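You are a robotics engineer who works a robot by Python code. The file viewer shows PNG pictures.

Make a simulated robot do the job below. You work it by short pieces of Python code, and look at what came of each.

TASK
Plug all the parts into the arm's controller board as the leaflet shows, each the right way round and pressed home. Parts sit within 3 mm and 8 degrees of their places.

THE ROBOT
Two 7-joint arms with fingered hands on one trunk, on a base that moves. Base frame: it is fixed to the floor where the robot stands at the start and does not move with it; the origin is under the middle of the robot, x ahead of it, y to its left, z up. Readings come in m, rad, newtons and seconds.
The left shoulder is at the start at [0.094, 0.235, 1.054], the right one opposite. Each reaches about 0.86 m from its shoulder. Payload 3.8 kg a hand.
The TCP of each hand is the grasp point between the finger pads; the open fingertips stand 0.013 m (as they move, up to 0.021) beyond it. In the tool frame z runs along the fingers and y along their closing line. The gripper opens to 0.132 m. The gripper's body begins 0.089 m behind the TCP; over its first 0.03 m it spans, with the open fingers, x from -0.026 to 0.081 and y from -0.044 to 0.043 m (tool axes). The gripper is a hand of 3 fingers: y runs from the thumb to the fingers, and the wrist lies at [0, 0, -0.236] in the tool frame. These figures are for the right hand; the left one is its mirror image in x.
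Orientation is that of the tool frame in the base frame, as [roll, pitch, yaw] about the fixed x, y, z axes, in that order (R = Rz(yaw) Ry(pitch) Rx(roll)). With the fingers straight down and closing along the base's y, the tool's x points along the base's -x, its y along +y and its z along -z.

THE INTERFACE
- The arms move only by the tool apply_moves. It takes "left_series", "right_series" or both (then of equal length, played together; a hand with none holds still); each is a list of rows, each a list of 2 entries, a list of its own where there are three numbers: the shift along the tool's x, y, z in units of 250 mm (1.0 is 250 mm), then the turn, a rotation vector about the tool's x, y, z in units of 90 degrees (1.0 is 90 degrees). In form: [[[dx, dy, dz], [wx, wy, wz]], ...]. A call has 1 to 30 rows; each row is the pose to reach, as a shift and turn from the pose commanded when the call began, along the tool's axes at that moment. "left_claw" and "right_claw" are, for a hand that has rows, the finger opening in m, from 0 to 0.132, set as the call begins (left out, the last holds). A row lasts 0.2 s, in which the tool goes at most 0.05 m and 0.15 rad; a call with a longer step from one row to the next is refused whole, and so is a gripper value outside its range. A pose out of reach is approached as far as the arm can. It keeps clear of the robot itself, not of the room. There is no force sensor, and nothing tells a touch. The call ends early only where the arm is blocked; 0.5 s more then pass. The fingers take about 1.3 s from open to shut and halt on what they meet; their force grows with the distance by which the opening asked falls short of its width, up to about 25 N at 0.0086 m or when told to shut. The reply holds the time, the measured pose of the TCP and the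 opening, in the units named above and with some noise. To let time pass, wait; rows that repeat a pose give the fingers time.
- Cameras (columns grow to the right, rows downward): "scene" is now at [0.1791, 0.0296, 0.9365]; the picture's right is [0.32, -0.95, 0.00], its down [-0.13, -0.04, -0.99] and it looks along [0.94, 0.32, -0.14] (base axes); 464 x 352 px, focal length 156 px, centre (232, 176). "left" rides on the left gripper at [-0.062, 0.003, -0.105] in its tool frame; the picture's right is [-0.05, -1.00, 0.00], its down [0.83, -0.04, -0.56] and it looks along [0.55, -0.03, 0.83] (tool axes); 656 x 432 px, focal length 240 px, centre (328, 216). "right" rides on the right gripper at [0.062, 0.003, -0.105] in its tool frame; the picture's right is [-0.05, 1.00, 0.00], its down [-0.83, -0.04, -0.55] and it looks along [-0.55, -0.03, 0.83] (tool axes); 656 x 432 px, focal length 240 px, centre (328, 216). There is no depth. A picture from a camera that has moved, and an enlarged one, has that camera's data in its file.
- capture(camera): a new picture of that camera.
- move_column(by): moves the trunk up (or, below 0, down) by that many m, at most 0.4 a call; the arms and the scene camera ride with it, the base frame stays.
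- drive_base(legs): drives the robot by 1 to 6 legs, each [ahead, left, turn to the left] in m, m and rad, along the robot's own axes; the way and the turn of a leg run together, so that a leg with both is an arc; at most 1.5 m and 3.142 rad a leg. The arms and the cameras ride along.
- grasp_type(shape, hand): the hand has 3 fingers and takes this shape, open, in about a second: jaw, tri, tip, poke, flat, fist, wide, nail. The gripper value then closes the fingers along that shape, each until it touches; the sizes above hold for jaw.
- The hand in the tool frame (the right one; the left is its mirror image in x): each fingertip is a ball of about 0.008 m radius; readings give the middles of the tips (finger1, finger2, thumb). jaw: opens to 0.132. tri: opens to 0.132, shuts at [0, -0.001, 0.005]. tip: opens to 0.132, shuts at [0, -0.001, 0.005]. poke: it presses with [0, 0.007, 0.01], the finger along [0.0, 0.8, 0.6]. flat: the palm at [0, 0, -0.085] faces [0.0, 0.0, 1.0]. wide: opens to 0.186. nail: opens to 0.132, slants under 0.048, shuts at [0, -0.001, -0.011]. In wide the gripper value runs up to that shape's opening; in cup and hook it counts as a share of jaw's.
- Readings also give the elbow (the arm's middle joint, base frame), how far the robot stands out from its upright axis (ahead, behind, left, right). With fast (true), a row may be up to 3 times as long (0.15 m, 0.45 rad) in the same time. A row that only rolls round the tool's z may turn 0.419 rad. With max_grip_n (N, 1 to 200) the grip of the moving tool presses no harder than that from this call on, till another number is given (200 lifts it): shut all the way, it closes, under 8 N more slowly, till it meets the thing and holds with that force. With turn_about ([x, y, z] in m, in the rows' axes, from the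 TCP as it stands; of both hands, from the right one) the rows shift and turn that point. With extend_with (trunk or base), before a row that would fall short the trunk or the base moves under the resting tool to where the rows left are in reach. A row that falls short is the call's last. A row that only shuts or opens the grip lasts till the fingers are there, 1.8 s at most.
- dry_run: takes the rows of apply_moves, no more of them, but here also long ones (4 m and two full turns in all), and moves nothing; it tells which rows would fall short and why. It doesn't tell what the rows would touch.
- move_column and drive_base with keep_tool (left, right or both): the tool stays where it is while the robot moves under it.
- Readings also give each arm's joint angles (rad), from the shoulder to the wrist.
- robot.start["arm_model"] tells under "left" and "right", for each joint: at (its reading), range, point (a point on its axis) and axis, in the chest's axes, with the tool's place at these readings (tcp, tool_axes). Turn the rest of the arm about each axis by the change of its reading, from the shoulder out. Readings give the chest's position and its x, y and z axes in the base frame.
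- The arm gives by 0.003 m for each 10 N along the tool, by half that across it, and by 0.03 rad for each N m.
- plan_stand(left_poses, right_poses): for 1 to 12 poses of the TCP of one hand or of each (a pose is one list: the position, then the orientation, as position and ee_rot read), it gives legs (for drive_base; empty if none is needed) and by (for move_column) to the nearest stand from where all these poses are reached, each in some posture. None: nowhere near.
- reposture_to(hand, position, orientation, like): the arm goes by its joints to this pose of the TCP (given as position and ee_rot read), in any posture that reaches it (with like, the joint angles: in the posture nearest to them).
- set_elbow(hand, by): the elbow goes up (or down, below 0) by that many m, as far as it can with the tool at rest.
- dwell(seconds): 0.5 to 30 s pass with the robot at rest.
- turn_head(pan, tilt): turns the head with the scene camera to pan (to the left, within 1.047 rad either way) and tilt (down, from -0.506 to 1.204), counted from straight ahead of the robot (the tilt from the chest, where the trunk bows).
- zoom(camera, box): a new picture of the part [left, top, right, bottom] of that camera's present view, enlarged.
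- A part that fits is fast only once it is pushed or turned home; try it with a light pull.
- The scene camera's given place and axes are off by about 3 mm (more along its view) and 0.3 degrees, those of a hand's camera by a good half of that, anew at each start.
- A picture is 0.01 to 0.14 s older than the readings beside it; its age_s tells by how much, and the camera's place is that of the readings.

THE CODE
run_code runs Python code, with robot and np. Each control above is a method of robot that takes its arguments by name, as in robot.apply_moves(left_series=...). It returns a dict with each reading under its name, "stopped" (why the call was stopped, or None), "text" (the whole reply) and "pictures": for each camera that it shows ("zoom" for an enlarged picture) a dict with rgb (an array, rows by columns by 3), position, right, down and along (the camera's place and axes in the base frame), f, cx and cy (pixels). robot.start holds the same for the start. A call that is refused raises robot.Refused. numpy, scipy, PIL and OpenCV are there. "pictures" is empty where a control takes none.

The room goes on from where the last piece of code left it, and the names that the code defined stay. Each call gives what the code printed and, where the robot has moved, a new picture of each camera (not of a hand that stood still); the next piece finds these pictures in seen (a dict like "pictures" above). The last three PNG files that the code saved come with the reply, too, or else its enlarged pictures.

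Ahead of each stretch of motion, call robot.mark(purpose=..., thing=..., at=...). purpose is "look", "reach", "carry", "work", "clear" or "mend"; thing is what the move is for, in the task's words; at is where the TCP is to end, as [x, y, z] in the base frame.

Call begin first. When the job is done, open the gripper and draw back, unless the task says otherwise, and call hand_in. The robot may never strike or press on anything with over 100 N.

Request:
begin()

```text
The code runs in /workdir/runs/start0.
time_s: 0.0
left_position: [0.4479, 0.3854, 1.041]
left_ee_rot: [3.141, 0.0, -3.141]
left_opening: 0.132
left_shape: jaw
left_fingertips: [[-0.0121, 0.0744, 0.0046], [0.0122, 0.074, 0.0055], [0.0, -0.0748, 0.004]]
left_joint angles: [1.953, 1.695, -0.878, 1.74, -1.225, 2.011, -0.934]
left_elbow: [0.2174, 0.5192, 1.137]
right_position: [0.3651, -0.0727, 1.1511]
right_ee_rot: [3.139, 0.0, 3.139]
right_opening: 0.1318
right_shape: jaw
right_fingertips: [[0.0121, 0.0741, 0.0049], [-0.0127, 0.0743, 0.0052], [-0.0004, -0.0753, 0.0043]]
right_joint angles: [2.574, 0.963, -1.033, 1.707, 2.255, -2.011, 0.0]
right_elbow: [0.3398, -0.3309, 1.2439]
trunk travel left (down, up): [-0.35, 0.132]
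robot x, y, heading: [-0.0024, -0.0035, 0.0]
stands out: [0.535, 0.28, 0.587, 0.403]
chest position: [0.0475, -0.0007, 1.0496]
chest axes: [[0.874, 0.0, -0.4859], [0.0, 1.0, 0.0], [0.4859, 0.0, 0.874]]
head pan, tilt: [0.325, 0.136]
at 0 s; pictures: scene, right, left
```

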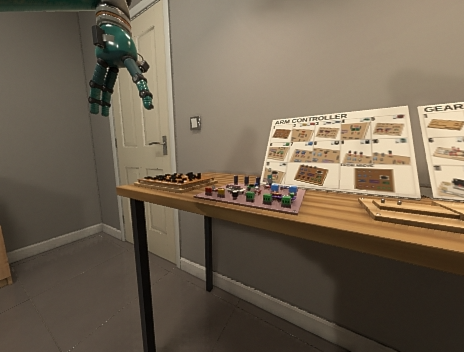

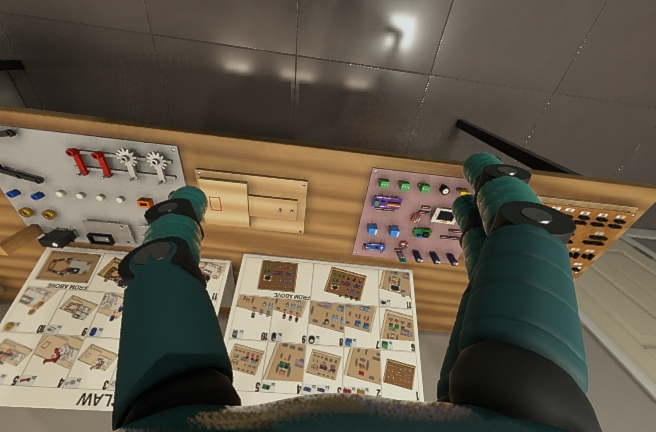

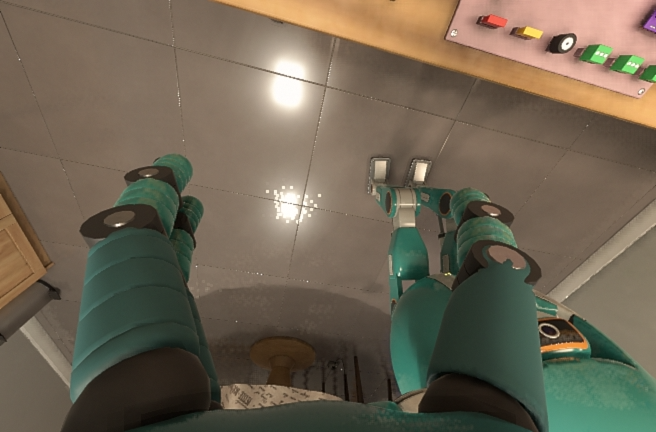

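```python
import numpy as np, json
from PIL import Image
print({k:(v if k not in('pictures',) else list(v.keys())) for k,v in robot.start.items()})
for c,p in robot.start['pictures'].items():
    print(c,{k:v for k,v in p.items() if k!='rgb'})
r=robot.zoom(camera='scene',box=[255,95,425,215])
print(r['text'])
r=robot.zoom(camera='right',box=[225,245,430,410])
r=robot.zoom(camera='right',box=[345,150,645,300])
```

```text
{'stopped': None, 'text': 'time_s: 0.0\nleft_position: [0.4479, 0.3854, 1.041]\nleft_ee_rot: [3.141, 0.0, -3.141]\nleft_opening: 0.132\nleft_shape: jaw\nleft_fingertips: [[-0.0121, 0.0744, 0.0046], [0.0122, 0.074, 0.0055], [0.0, -0.0748, 0.004]]\nleft_joint angles: [1.953, 1.695, -0.878, 1.74, -1.225, 2.011, -0.934]\nleft_elbow: [0.2174, 0.5192, 1.137]\nright_position: [0.3651, -0.0727, 1.1511]\nright_ee_rot: [3.139, 0.0, 3.139]\nright_opening: 0.1318\nright_shape: jaw\nright_fingertips: [[0.0121, 0.0741, 0.0049], [-0.0127, 0.0743, 0.0052], [-0.0004, -0.0753, 0.0043]]\nright_joint angles: [2.574, 0.963, -1.033, 1.707, 2.255, -2.011, 0.0]\nright_elbow: [0.3398, -0.3309, 1.2439]\ntrunk travel left (down, up): [-0.35, 0.132]\nrobot x, y, heading: [-0.0024, -0.0035, 0.0]\nstands out: [0.535, 0.28, 0.587, 0.403]\nchest position: [0.0475, -0.0007, 1.0496]\nchest axes: [[0.874, 0.0, -0.4859], [0.0, 1.0, 0.0], [0.4859, 0.0, 0.874]]\nhead pan, tilt: [0.325, 0.136]', 'time_s': 0.0, 'left_position': [0.4479, 0.3854, 1.041], 'left_ee_rot': [3.141, 0.0, -3.141], 'left_opening': 0.132, 'left_shape': 'jaw', 'left_fingertips': [[-0.0121, 0.0744, 0.0046], [0.0122, 0.074, 0.0055], [0.0, -0.0748, 0.004]], 'left_joint angles': [1.953, 1.695, -0.878, 1.74, -1.225, 2.011, -0.934], 'left_elbow': [0.2174, 0.5192, 1.137], 'right_position': [0.3651, -0.0727, 1.1511], 'right_ee_rot':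 [3.139, 0.0, 3.139], 'right_opening': 0.1318, 'right_shape': 'jaw', 'right_fingertips': [[0.0121, 0.0741, 0.0049], [-0.0127, 0.0743, 0.0052], [-0.0004, -0.0753, 0.0043]], 'right_joint angles': [2.574, 0.963, -1.033, 1.707, 2.255, -2.011, 0.0], 'right_elbow': [0.3398, -0.3309, 1.2439], 'trunk travel left (down, up)': [-0.35, 0.132], 'robot x, y, heading': [-0.0024, -0.0035, 0.0], 'stands out': [0.535, 0.28, 0.587, 0.403], 'chest position': [0.0475, -0.0007, 1.0496], 'chest axes': [[0.874, 0.0, -0.4859], [0.0, 1.0, 0.0], [0.4859, 0.0, 0.874]], 'head pan, tilt': [0.325, 0.136], 'pictures': ['scene', 'right', 'left'], 'arm_model': {'left': {'at': [1.95355, 1.69402, -0.8772, 1.74027, -1.2254, 2.00992, -0.93288], 'range': [[-1.15192, 2.96706], [-0.40143, 2.56563], [-2.56563, 2.56563], [0.03491, 2.51327], [-2.86234, 2.86234], [-2.00713, 2.00713], [-3.00197, 3.00197]], 'point': [[0.02, 0.1739, 0.0], [0.0389, 0.2346, 0.0268], [0.0547, 0.3237, 0.061], [0.1052, 0.5201, 0.1643], [0.1532, 0.4938, 0.2477], [0.2401, 0.385, 0.3946], [0.2668, 0.3849, 0.3465]], 'axis': [[0.0, -0.9553, -0.2955], [-0.3734, -0.2741, 0.8862], [-0.1632, -0.921, -0.3537], [0.871, 0.0339, -0.4902], [-0.4293, 0.5378, -0.7256], [0.5197, 0.8041, 0.2885], [-0.486, 0.0006, 0.874]], 'slides': [False, False, False, False, False, False, False], 'tcp': [0.3549, 0.3848, 0.188], 'tool_axes': [[-0.874, -0.0013, -0.486], [-0.0009, 1.0, -0.0012], [0.486, -0.0006, -0.874]]}, 'right': {'at': [2.57506, 0.96342, -1.03236, 1.70641, 2.25566, -2.0101, -0.0007], 'range': [[-1.15192, 2.96706], [-0.40143, 2.56563], [-2.56563, 2.56563], [0.03491, 2.51327], [-2.86234, 2.86234], [-2.00713, 2.00713], [-3.00197, 3.00197]], 'point': [[0.02, -0.1739, 0.0], [0.031, -0.2318, 0.0359], [0.0719, -0.2697, 0.115], [0.1629, -0.3327, 0.3138], [0.1552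, -0.2546, 0.3754], [0.1138, -0.0716, 0.4511], [0.1405, -0.0715, 0.403]], 'axis': [[0.0, -0.9553, 0.2955], [0.8437, -0.1586, -0.5128], [0.4229, -0.3919, 0.8171], [-0.8939, -0.3285, 0.3051], [-0.2046, 0.9045, 0.3743], [0.8744, -0.003, 0.4852], [0.4852, 0.0015, -0.8744]], 'slides': [False, False, False, False, False, False, False], 'tcp': [0.2285, -0.0713, 0.2444], 'tool_axes': [[-0.8744, 0.0022, -0.4852], [0.0012, 1.0, 0.0024], [0.4852, 0.0015, -0.8744]]}}}
scene {'position': array([0.1791, 0.0296, 0.9365]), 'right': array([ 0.3195, -0.9476,  0.    ]), 'down': array([-0.1288, -0.0434, -0.9907]), 'along': array([ 0.9388,  0.3165, -0.1359]), 'f': 156.0, 'cx': 232.0, 'cy': 176.0, 'age_s': 0.032}
right {'position': array([ 0.3037, -0.0674,  1.2564]), 'right': array([0.0544, 0.9985, 0.0013]), 'down': array([ 0.8315, -0.0461,  0.5535]), 'along': array([ 0.5527, -0.029 , -0.8329]), 'f': 240.5, 'cx': 328.0, 'cy': 216.0, 'age_s': 0.036}
left {'position': array([0.5093, 0.3884, 1.1439]), 'right': array([ 5.270e-02, -9.986e-01,  6.000e-04]), 'down': array([-0.8309, -0.0435,  0.5547]), 'along': array([-0.5539, -0.0297, -0.8321]), 'f': 240.5, 'cx': 328.0, 'cy': 216.0, 'age_s': 0.02}
2.73 times; it has an f, cx and cy of its own
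at 0 s; pictures: 002_zoom.png, 003_zoom.png, 004_zoom.png
```

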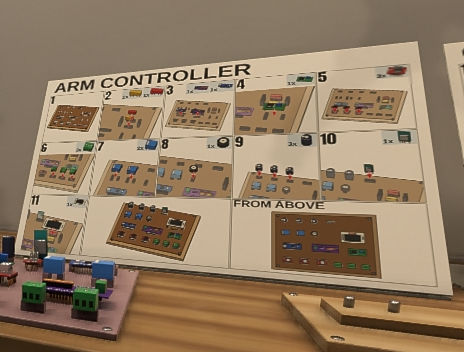

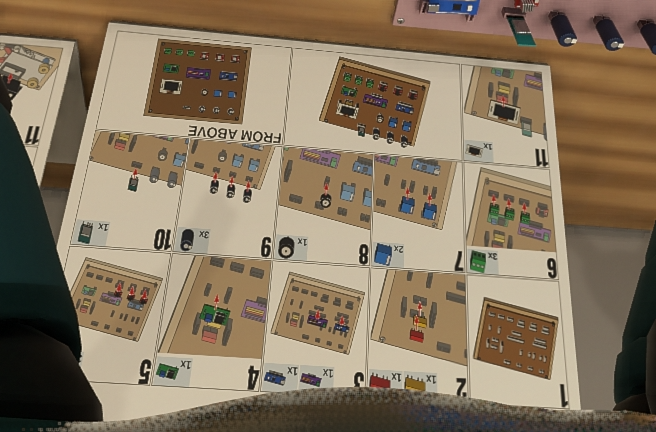

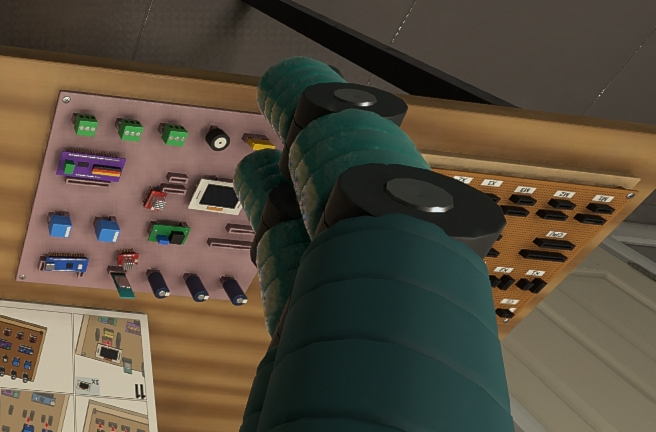

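```python
import cv2
def save(rgb,name,s=1,rot=False):
    a=np.asarray(rgb).astype(np.uint8)
    if rot: a=a[::-1,::-1]
    if s!=1: a=cv2.resize(a,None,fx=s,fy=s,interpolation=cv2.INTER_CUBIC)
    Image.fromarray(a).save(name)
def Z(cam,box):
    return robot.zoom(camera=cam,box=[float(b) for b in box])['pictures']['zoom']
a=Z('right',[228,248,338,320]);save(a['rgb'],'a.png',2,True)
b=Z('right',[310,258,420,330]);save(b['rgb'],'b.png',2,True)
c=Z('right',[310,325,425,400]);save(c['rgb'],'c.png',2,True)
```

```text
at 0 s; pictures: a.png, b.png, c.png
```

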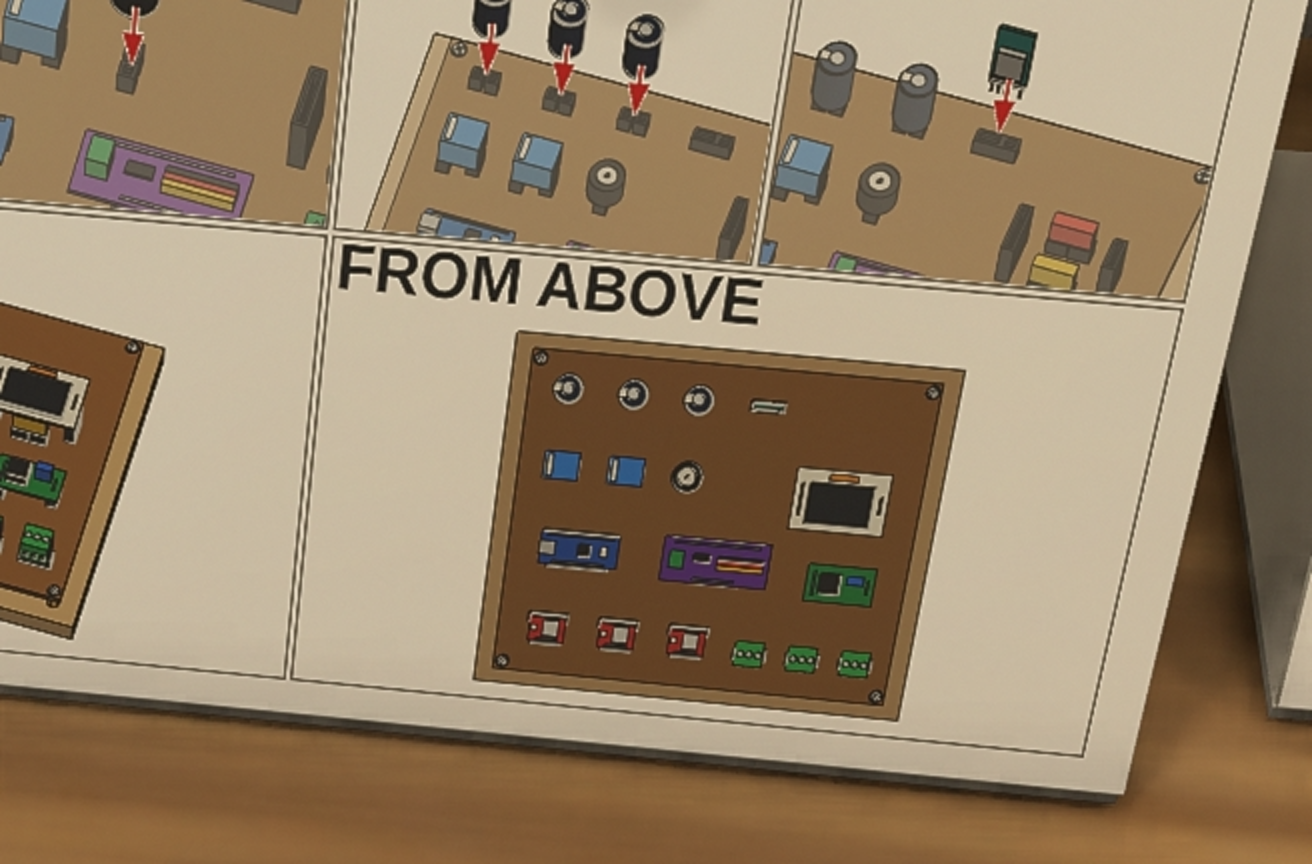

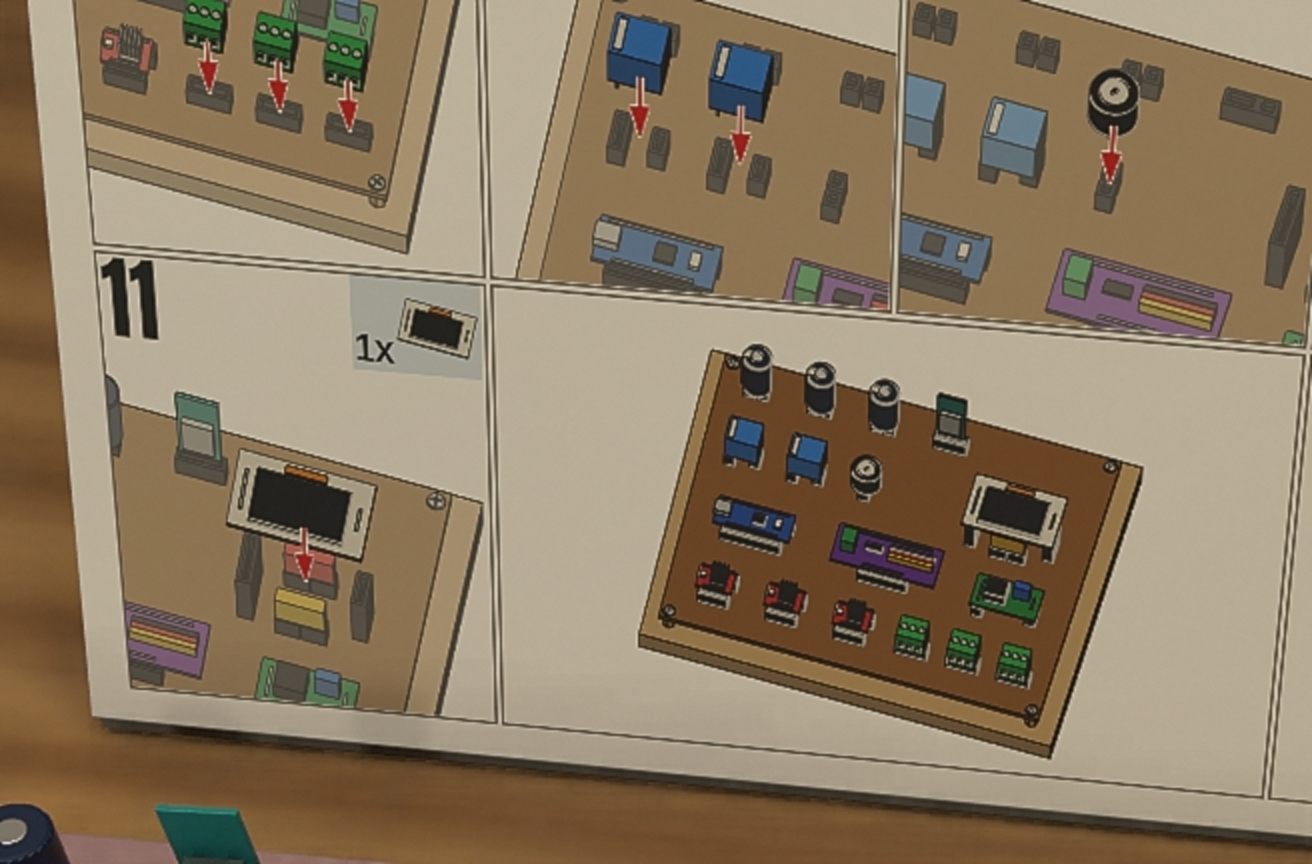

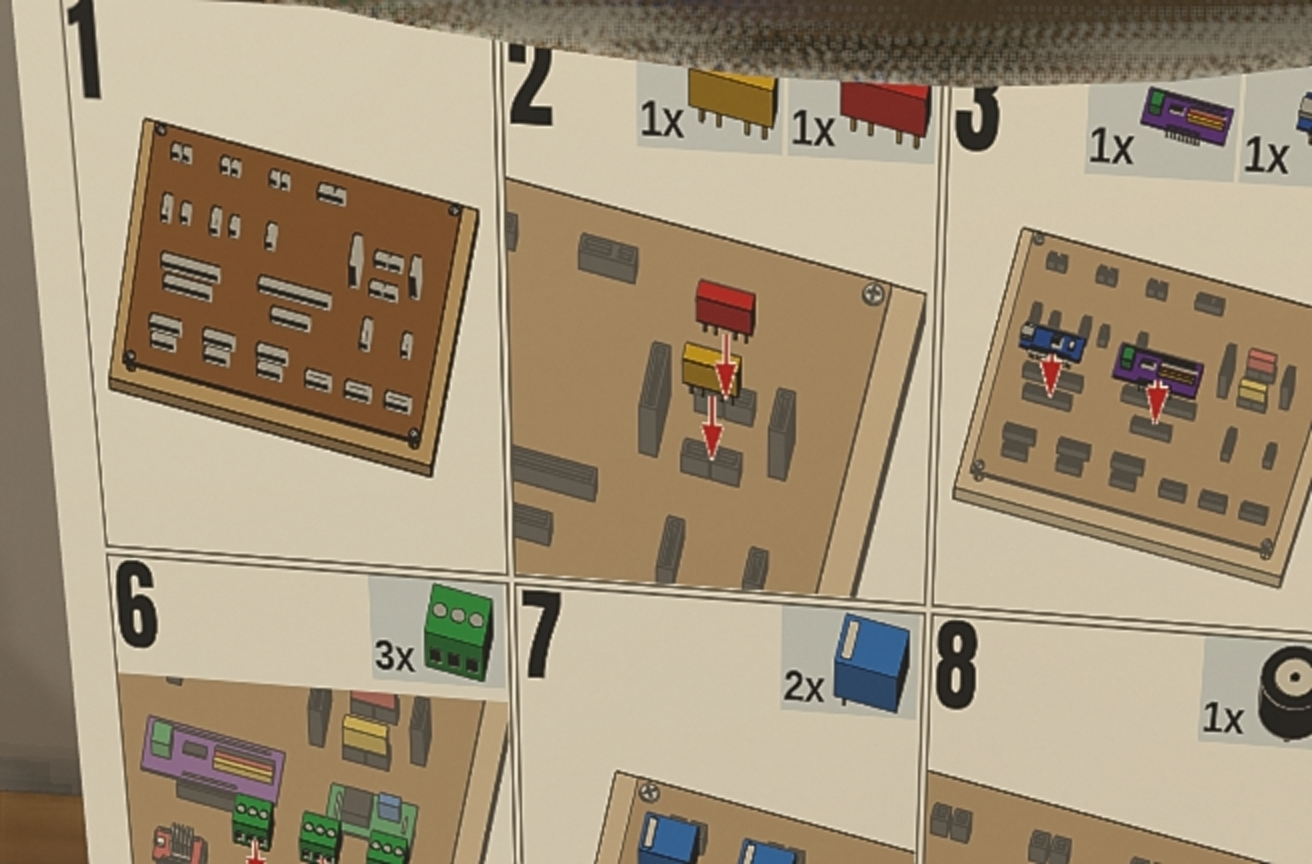

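```python
a=Z('right',[222,325,332,400]);save(a['rgb'],'a.png',2,True)
b=Z('right',[235,290,345,362]);save(b['rgb'],'b.png',2,True)
c=Z('right',[350,165,480,275]);save(c['rgb'],'c.png',2,True)
```

```text
at 0 s; pictures: a.png, b.png, c.png
```

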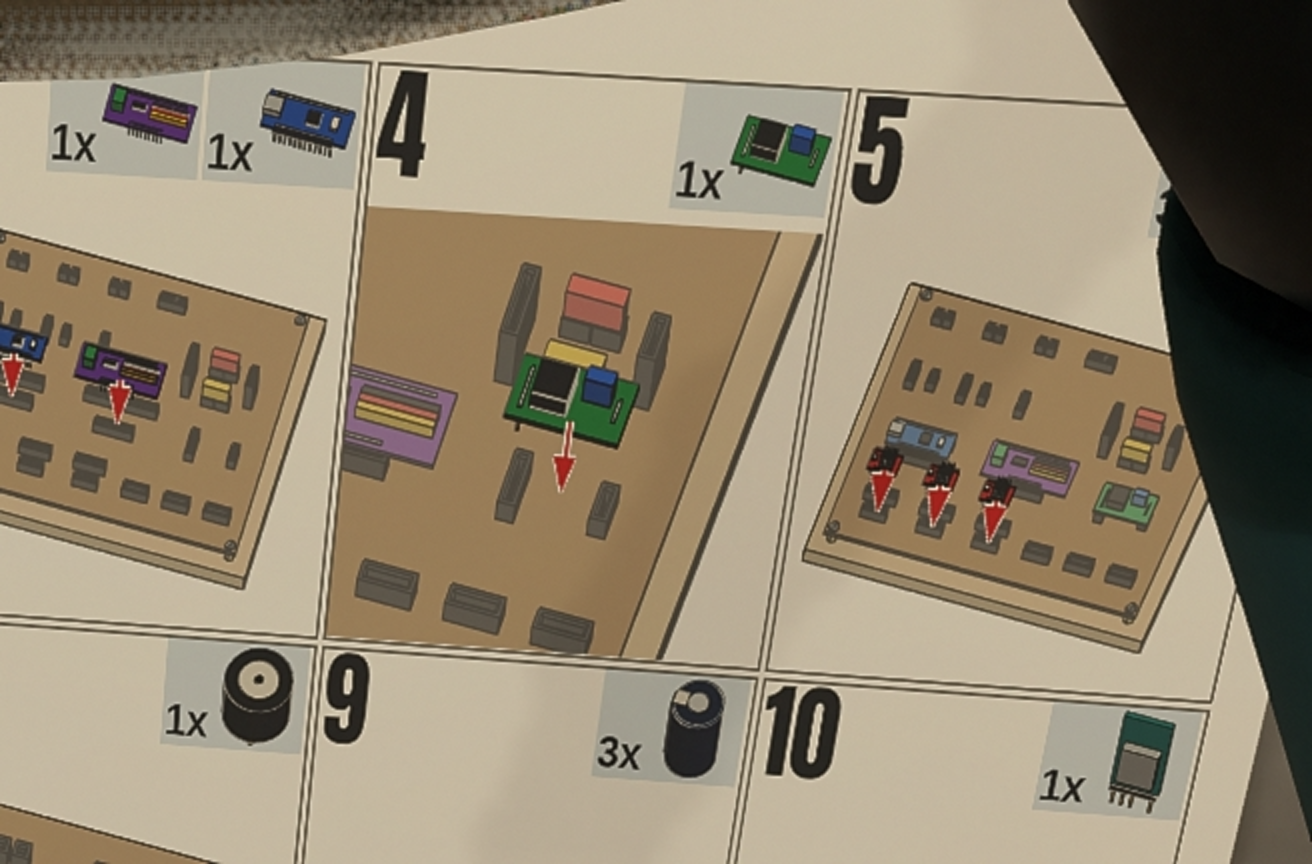

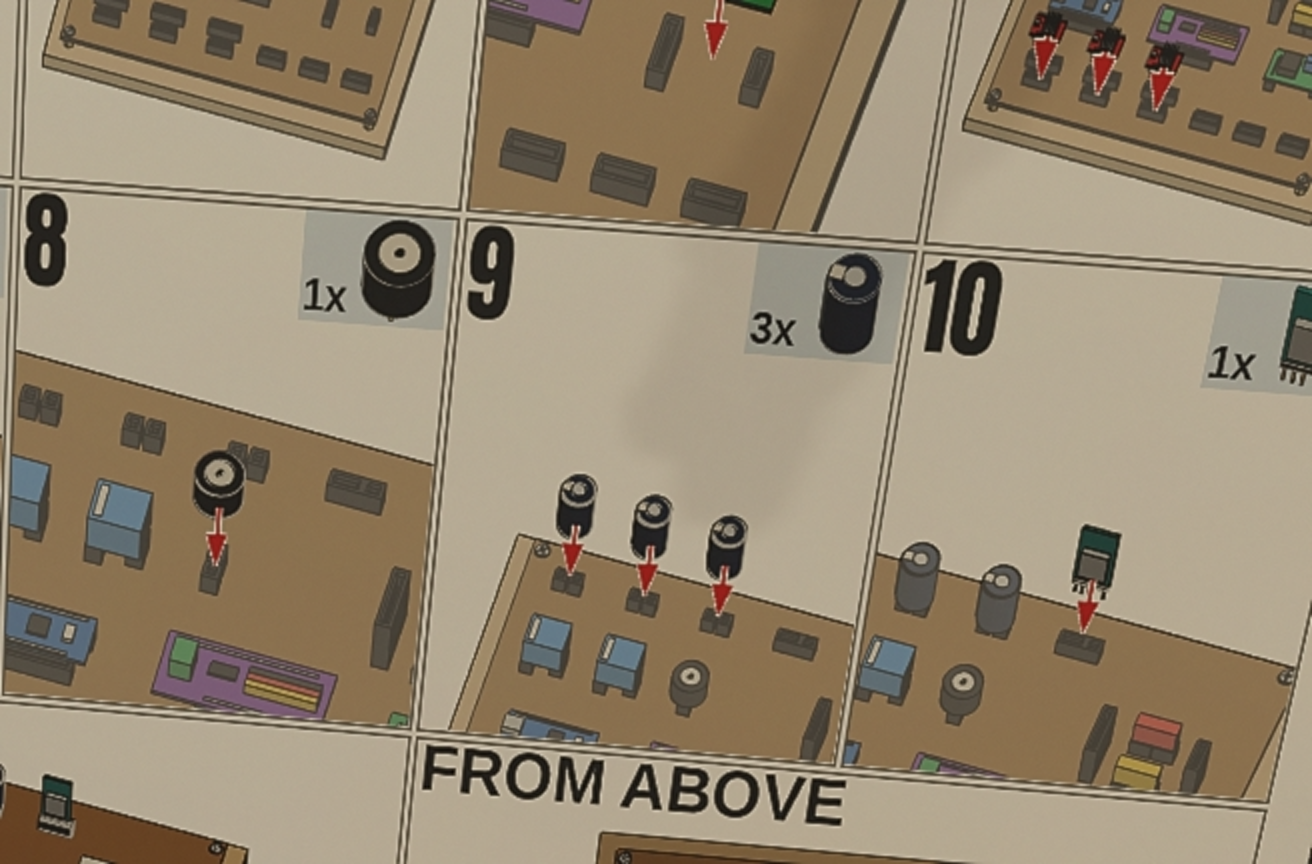

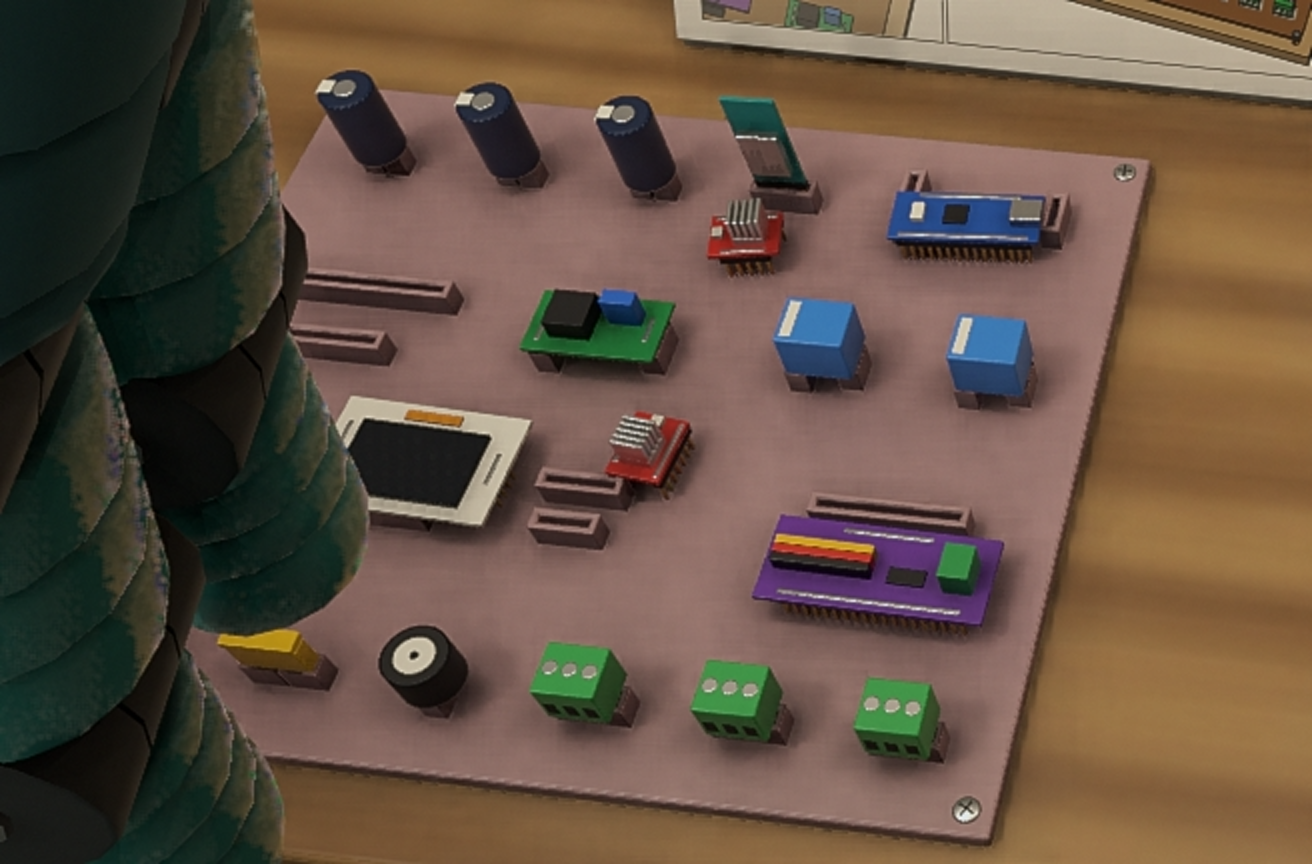

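```python
a=Z('scene',[190,150,310,225]);save(a['rgb'],'a.png',3)
b=Z('scene',[130,150,215,210]);save(b['rgb'],'b.png',3)
c=Z('scene',[265,105,345,165]);save(c['rgb'],'c.png',3)
```

```text
at 0 s; pictures: a.png, b.png, c.png
```

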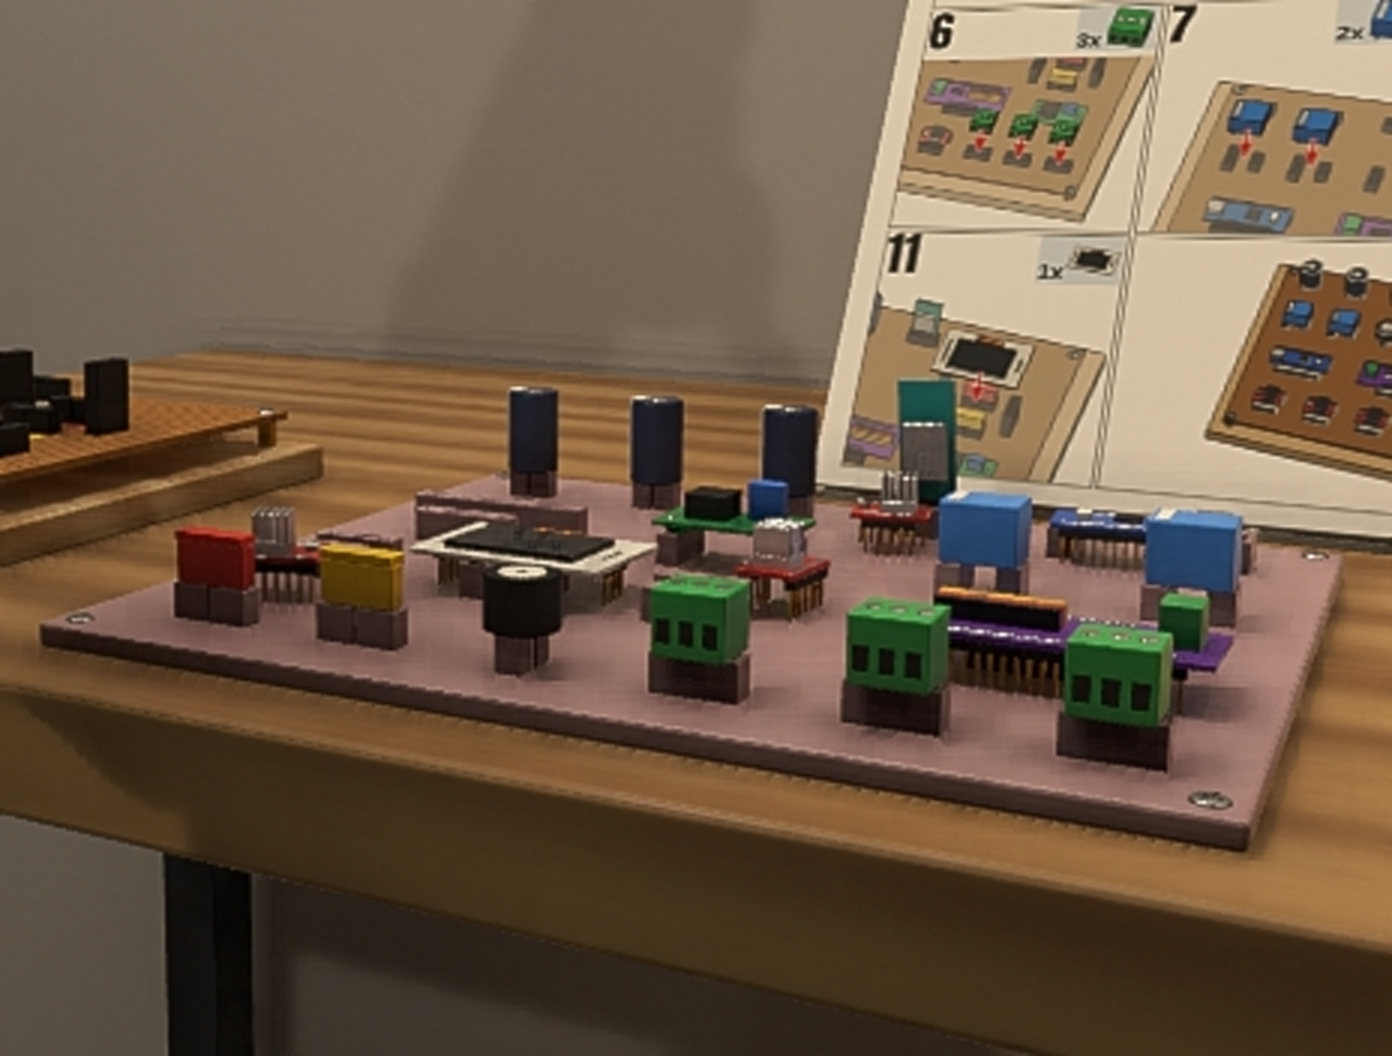

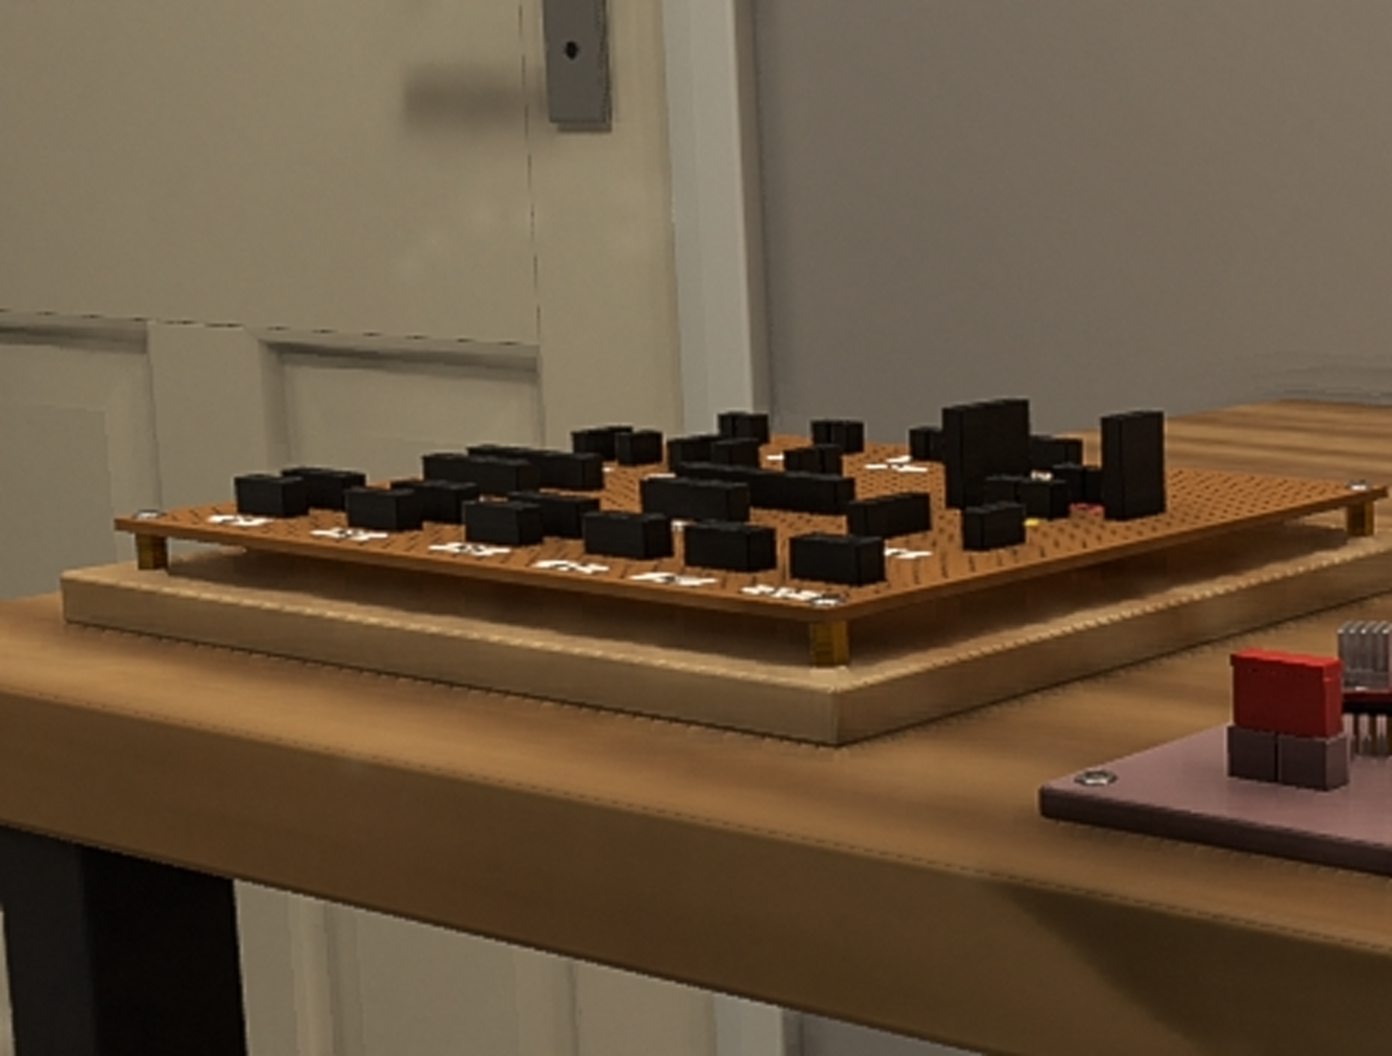

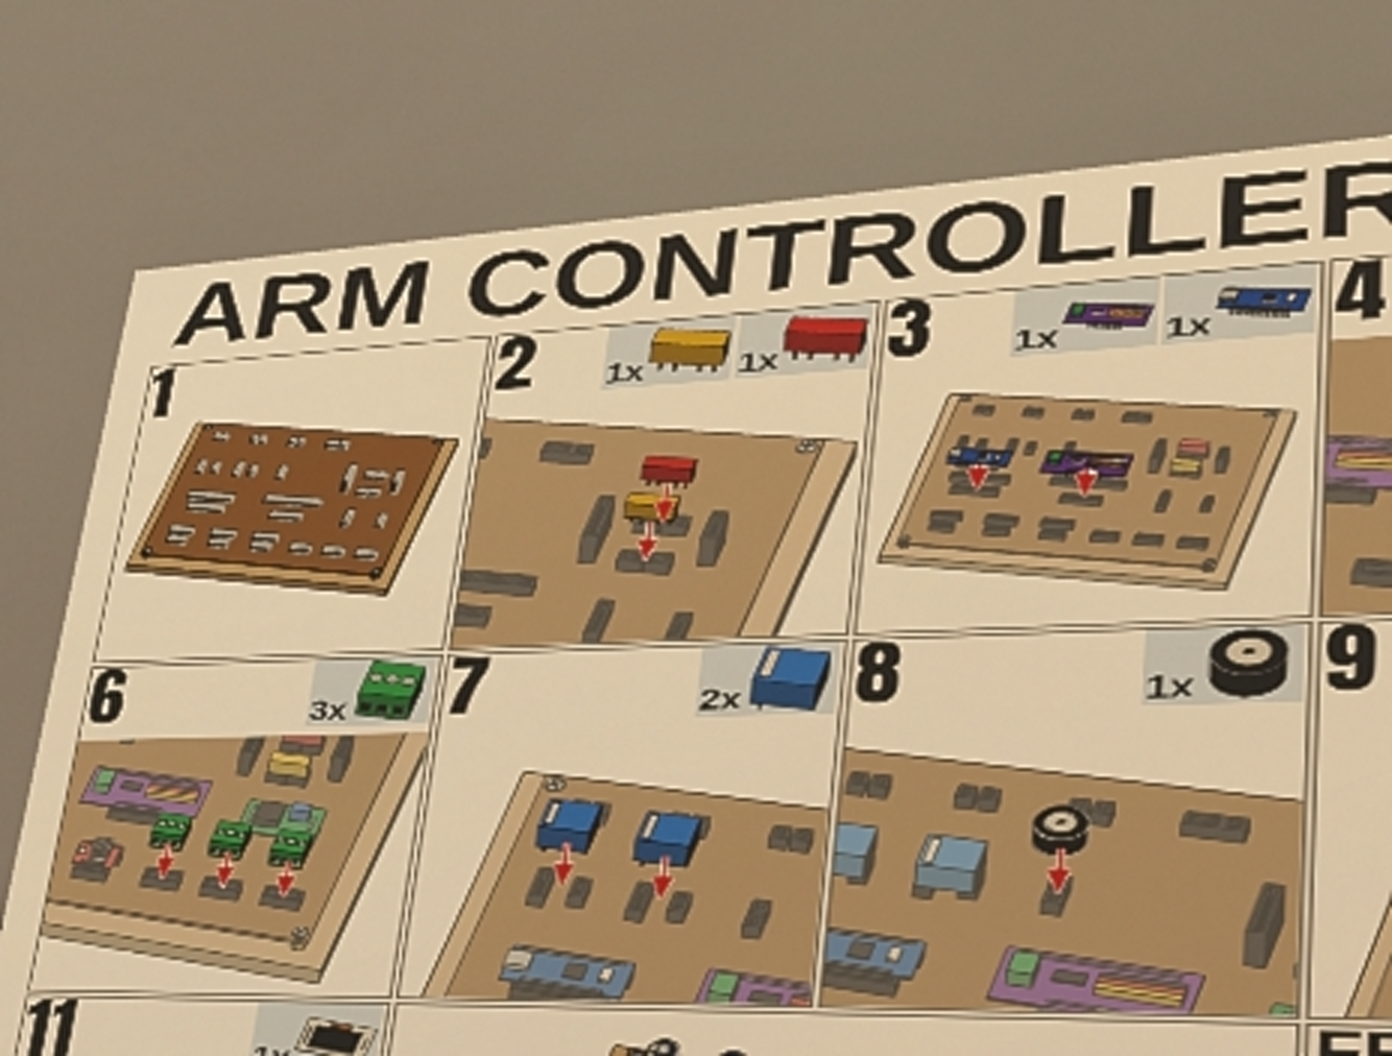

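```python
from scipy.spatial.transform import Rotation as Rot
from scipy.optimize import least_squares
import pickle, copy, time
np.set_printoptions(precision=4,suppress=True,linewidth=160)
def ray(p,u,v):
    d=p['along']+p['right']*(u-p['cx'])/p['f']+p['down']*(v-p['cy'])/p['f']
    return np.array(p['position']),d/np.linalg.norm(d)
def proj(p,X):
    d=np.asarray(X)-p['position']
    z=d@p['along']
    return np.stack([p['cx']+p['f']*(d@p['right'])/z,p['cy']+p['f']*(d@p['down'])/z],-1)
def onz(p,u,v,z):
    o,d=ray(p,u,v);return o+d*(z-o[2])/d[2]
def tri(rays):
    A=np.zeros((3,3));b=np.zeros(3)
    for o,d in rays:
        M=np.eye(3)-np.outer(d,d);A+=M;b+=M@o
    X=np.linalg.solve(A,b)
    return X,[float(np.linalg.norm(np.cross(X-o,d))) for o,d in rays]
def view(p,s=1,rot=False):
    "returns a picture dict scaled/rotated with consistent camera data (continuous px coords)"
    q=dict(p);a=np.asarray(p['rgb']).astype(np.uint8);H,W=a.shape[:2]
    if rot:
        a=a[::-1,::-1];q['right']=-p['right'];q['down']=-p['down'];q['cx']=W-p['cx'];q['cy']=H-p['cy']
    if s!=1:
        a=cv2.resize(a,None,fx=s,fy=s,interpolation=cv2.INTER_CUBIC);q['f']=q['f']*s;q['cx']*=s;q['cy']*=s
    q['rgb']=np.ascontiguousarray(a);return q
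def sv(q,name): Image.fromarray(q['rgb']).save(name)
S1=view(Z('scene',[190,150,310,225]),3)
S2=view(Z('scene',[130,150,215,210]),3)
R1=view(Z('right',[350,165,480,275]),2,True)
R2=view(Z('right',[535,185,645,285]),2,True)
L1=view(Z('left',[440,0,656,110]),2)
print({k:v for k,v in R1.items() if k!='rgb'})
for nm,s,r in [('FR',(1210,800),(965,810)),('BR',(1315,555),(1125,172))]:
    print(nm,tri([ray(S1,*s),ray(R1,*r)]))
sv(R2,'a.png');sv(L1,'b.png')
```

```text
{'position': array([ 0.3037, -0.0674,  1.2564]), 'right': array([-0.0544, -0.9985, -0.0013]), 'down': array([-0.8315,  0.0461, -0.5535]), 'along': array([ 0.5527, -0.029 , -0.8329]), 'f': 1889.0, 'cx': 1339.4, 'cy': 463.4, 'age_s': 0.036}
FR (array([0.4906, 0.0108, 0.8299]), [0.0028021661585845344, 0.002802166158584601])
BR (array([ 0.695 , -0.0259,  0.8297]), [0.0026510664910519882, 0.002651066491052022])
at 0 s; pictures: a.png, b.png
```

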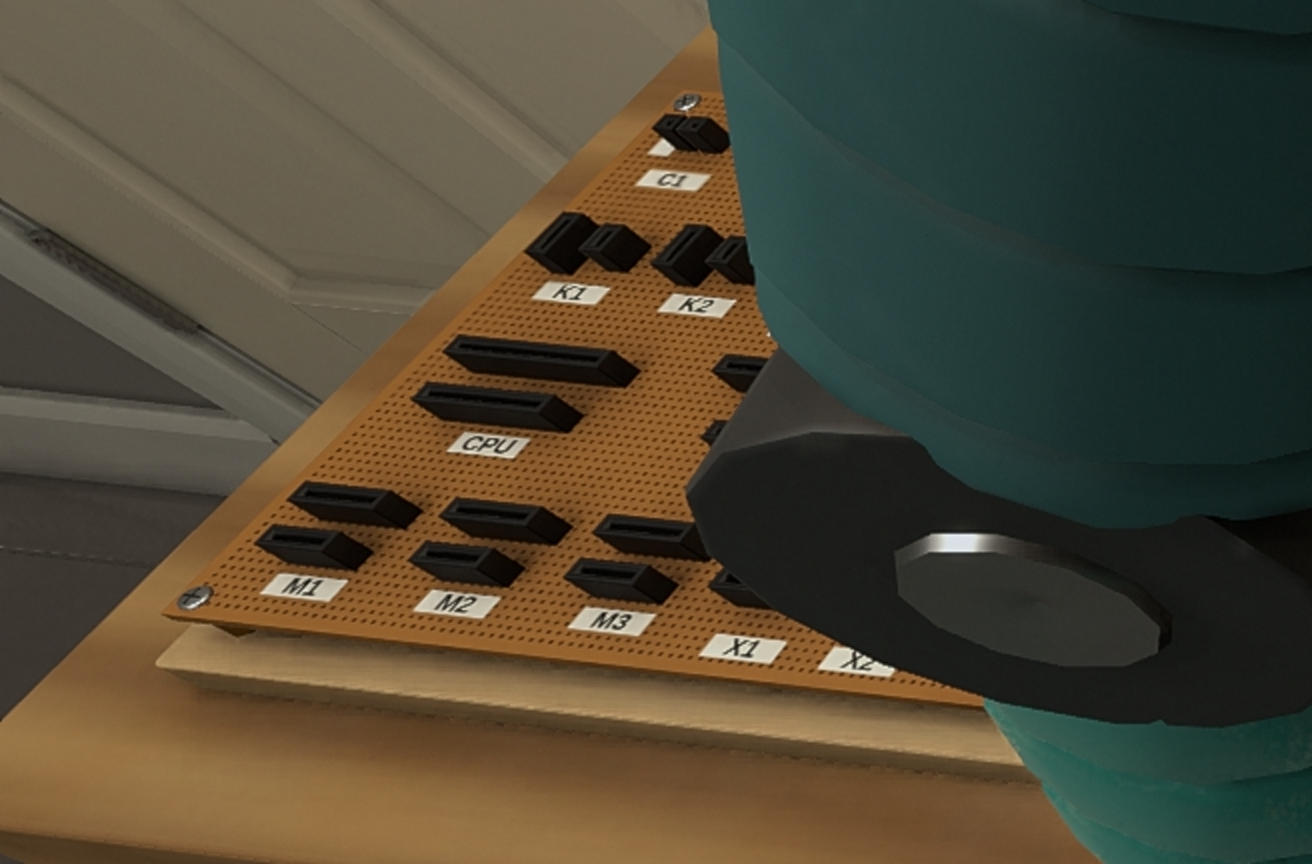

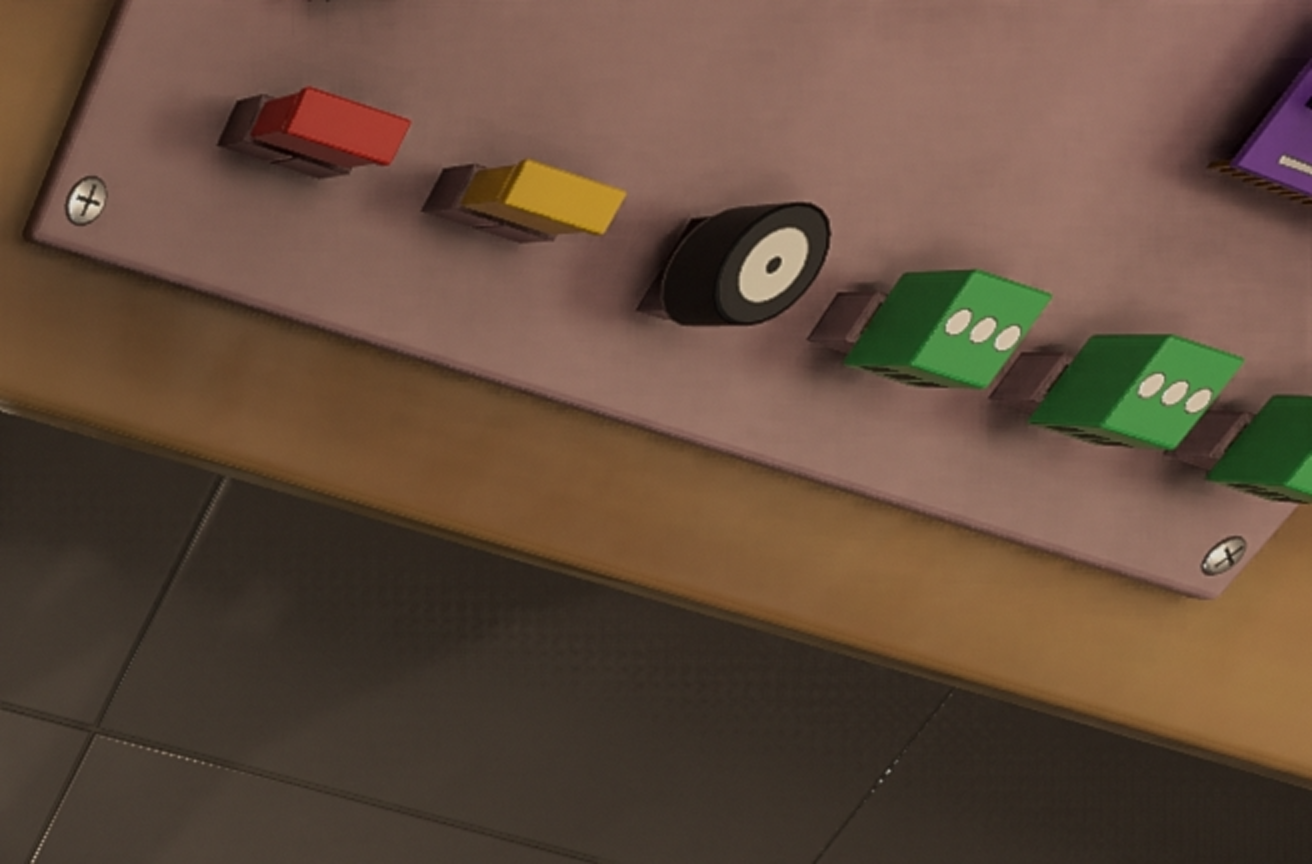

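```python
print('tray FL',tri([ray(S1,80,619),ray(L1,86,201)]))
print('tray FR',tri([ray(S1,1210,800),ray(L1,1224,555)]),tri([ray(R1,965,810),ray(L1,1224,555)]))
print('board FL',tri([ray(S2,146,514),ray(R2,194,598)]))
for n,uv in [('FL',(146,514)),('FR',(822,600)),('BR',(1358,485))]:
    print(n,[onz(S2,*uv,z) for z in (0.845,0.85)])
print('BL',onz(R2,686,102,0.848), 'FL',onz(R2,194,598,0.848))
print('table edge',onz(L1,0,410,0.824),onz(L1,1312,775,0.824))
R0=robot.start['pictures']['right']
for uv in [(243,254),(412,269),(0,107),(640,186),(655,192),(582,279)]:
    print(uv,onz(R0,*uv,0.824))
# leaflet top corners
S0=robot.start['pictures']['scene']
print(tri([ray(S0,408,106),ray(R0,215,420)]))
print(tri([ray(S0,272,120),ray(R0,425,418)]))
```

```text
tray FL (array([0.5378, 0.2538, 0.8259]), [0.0028813548157585237, 0.0028813548157585922])
tray FR (array([0.4943, 0.01  , 0.8249]), [0.0034886653769607597, 0.0034886653769606512]) (array([0.4937, 0.0146, 0.8244]), [7.343164178552132e-06, 7.343164178503162e-06])
board FL (array([0.6099, 0.5409, 0.8469]), [0.0015299162559337341, 0.0015299162559336197])
FL [array([0.6169, 0.547 , 0.845 ]), array([0.5929, 0.5187, 0.85  ])]
FR [array([0.5785, 0.3338, 0.845 ]), array([0.5567, 0.3171, 0.85  ])]
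BR [array([0.7478, 0.303 , 0.845 ]), array([0.7167, 0.288 , 0.85  ])]
BL [0.7744 0.5115 0.848 ] FL [0.6087 0.5413 0.848 ]
table edge [0.5049 0.261  0.824 ] [ 0.4547 -0.0367  0.824 ]
(243, 254) [ 0.6891 -0.293   0.824 ]
(412, 269) [0.7632 0.121  0.824 ]
(0, 107) [ 0.3442 -0.6131  0.824 ]
(640, 186) [0.5532 0.5436 0.824 ]
(655, 192) [0.5689 0.583  0.824 ]
(582, 279) [0.8252 0.5709 0.824 ]
(array([ 0.8522, -0.32  ,  1.0906]), [0.01256291766984219, 0.01256291766984232])
(array([0.8989, 0.0895, 1.0847]), [0.000251272895259238, 0.0002512728952591496])
at 0 s; pictures: none, as the robot has not moved
```

```python
th=np.radians(-10.2);ev=np.array([np.cos(th),np.sin(th),0]);el=np.array([-np.sin(th),np.cos(th),0])
def W(v,l,z): return v*ev+l*el+np.array([0,0,z])
poses=[]
for v,l in [(0.50,0.11),(0.68,0.11),(0.50,0.33),(0.51,0.63),(0.67,0.63),(0.6,0.44)]:
    for yaw in (np.pi/2,np.pi):
        poses.append(list(W(v,l,0.88))+[np.pi,0,yaw+th])
r=robot.plan_stand(right_poses=poses);print(r['text'])
L0=robot.start['pictures']['left']
print('feet',onz(L0,380,158,0.02),onz(L0,421,158,0.02))
a=view(Z('left',[330,130,656,432]),2);sv(a,'a.png')
print([m for m in dir(robot) if not m.startswith('_')])
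```

```text
legs: [[0.225, 0.525, 0.0]]
by: 0.0
feet [0.1112 0.1148 0.02  ] [ 0.1216 -0.0834  0.02  ]
['Refused', 'start']
at 0 s; pictures: scene, a.png
```

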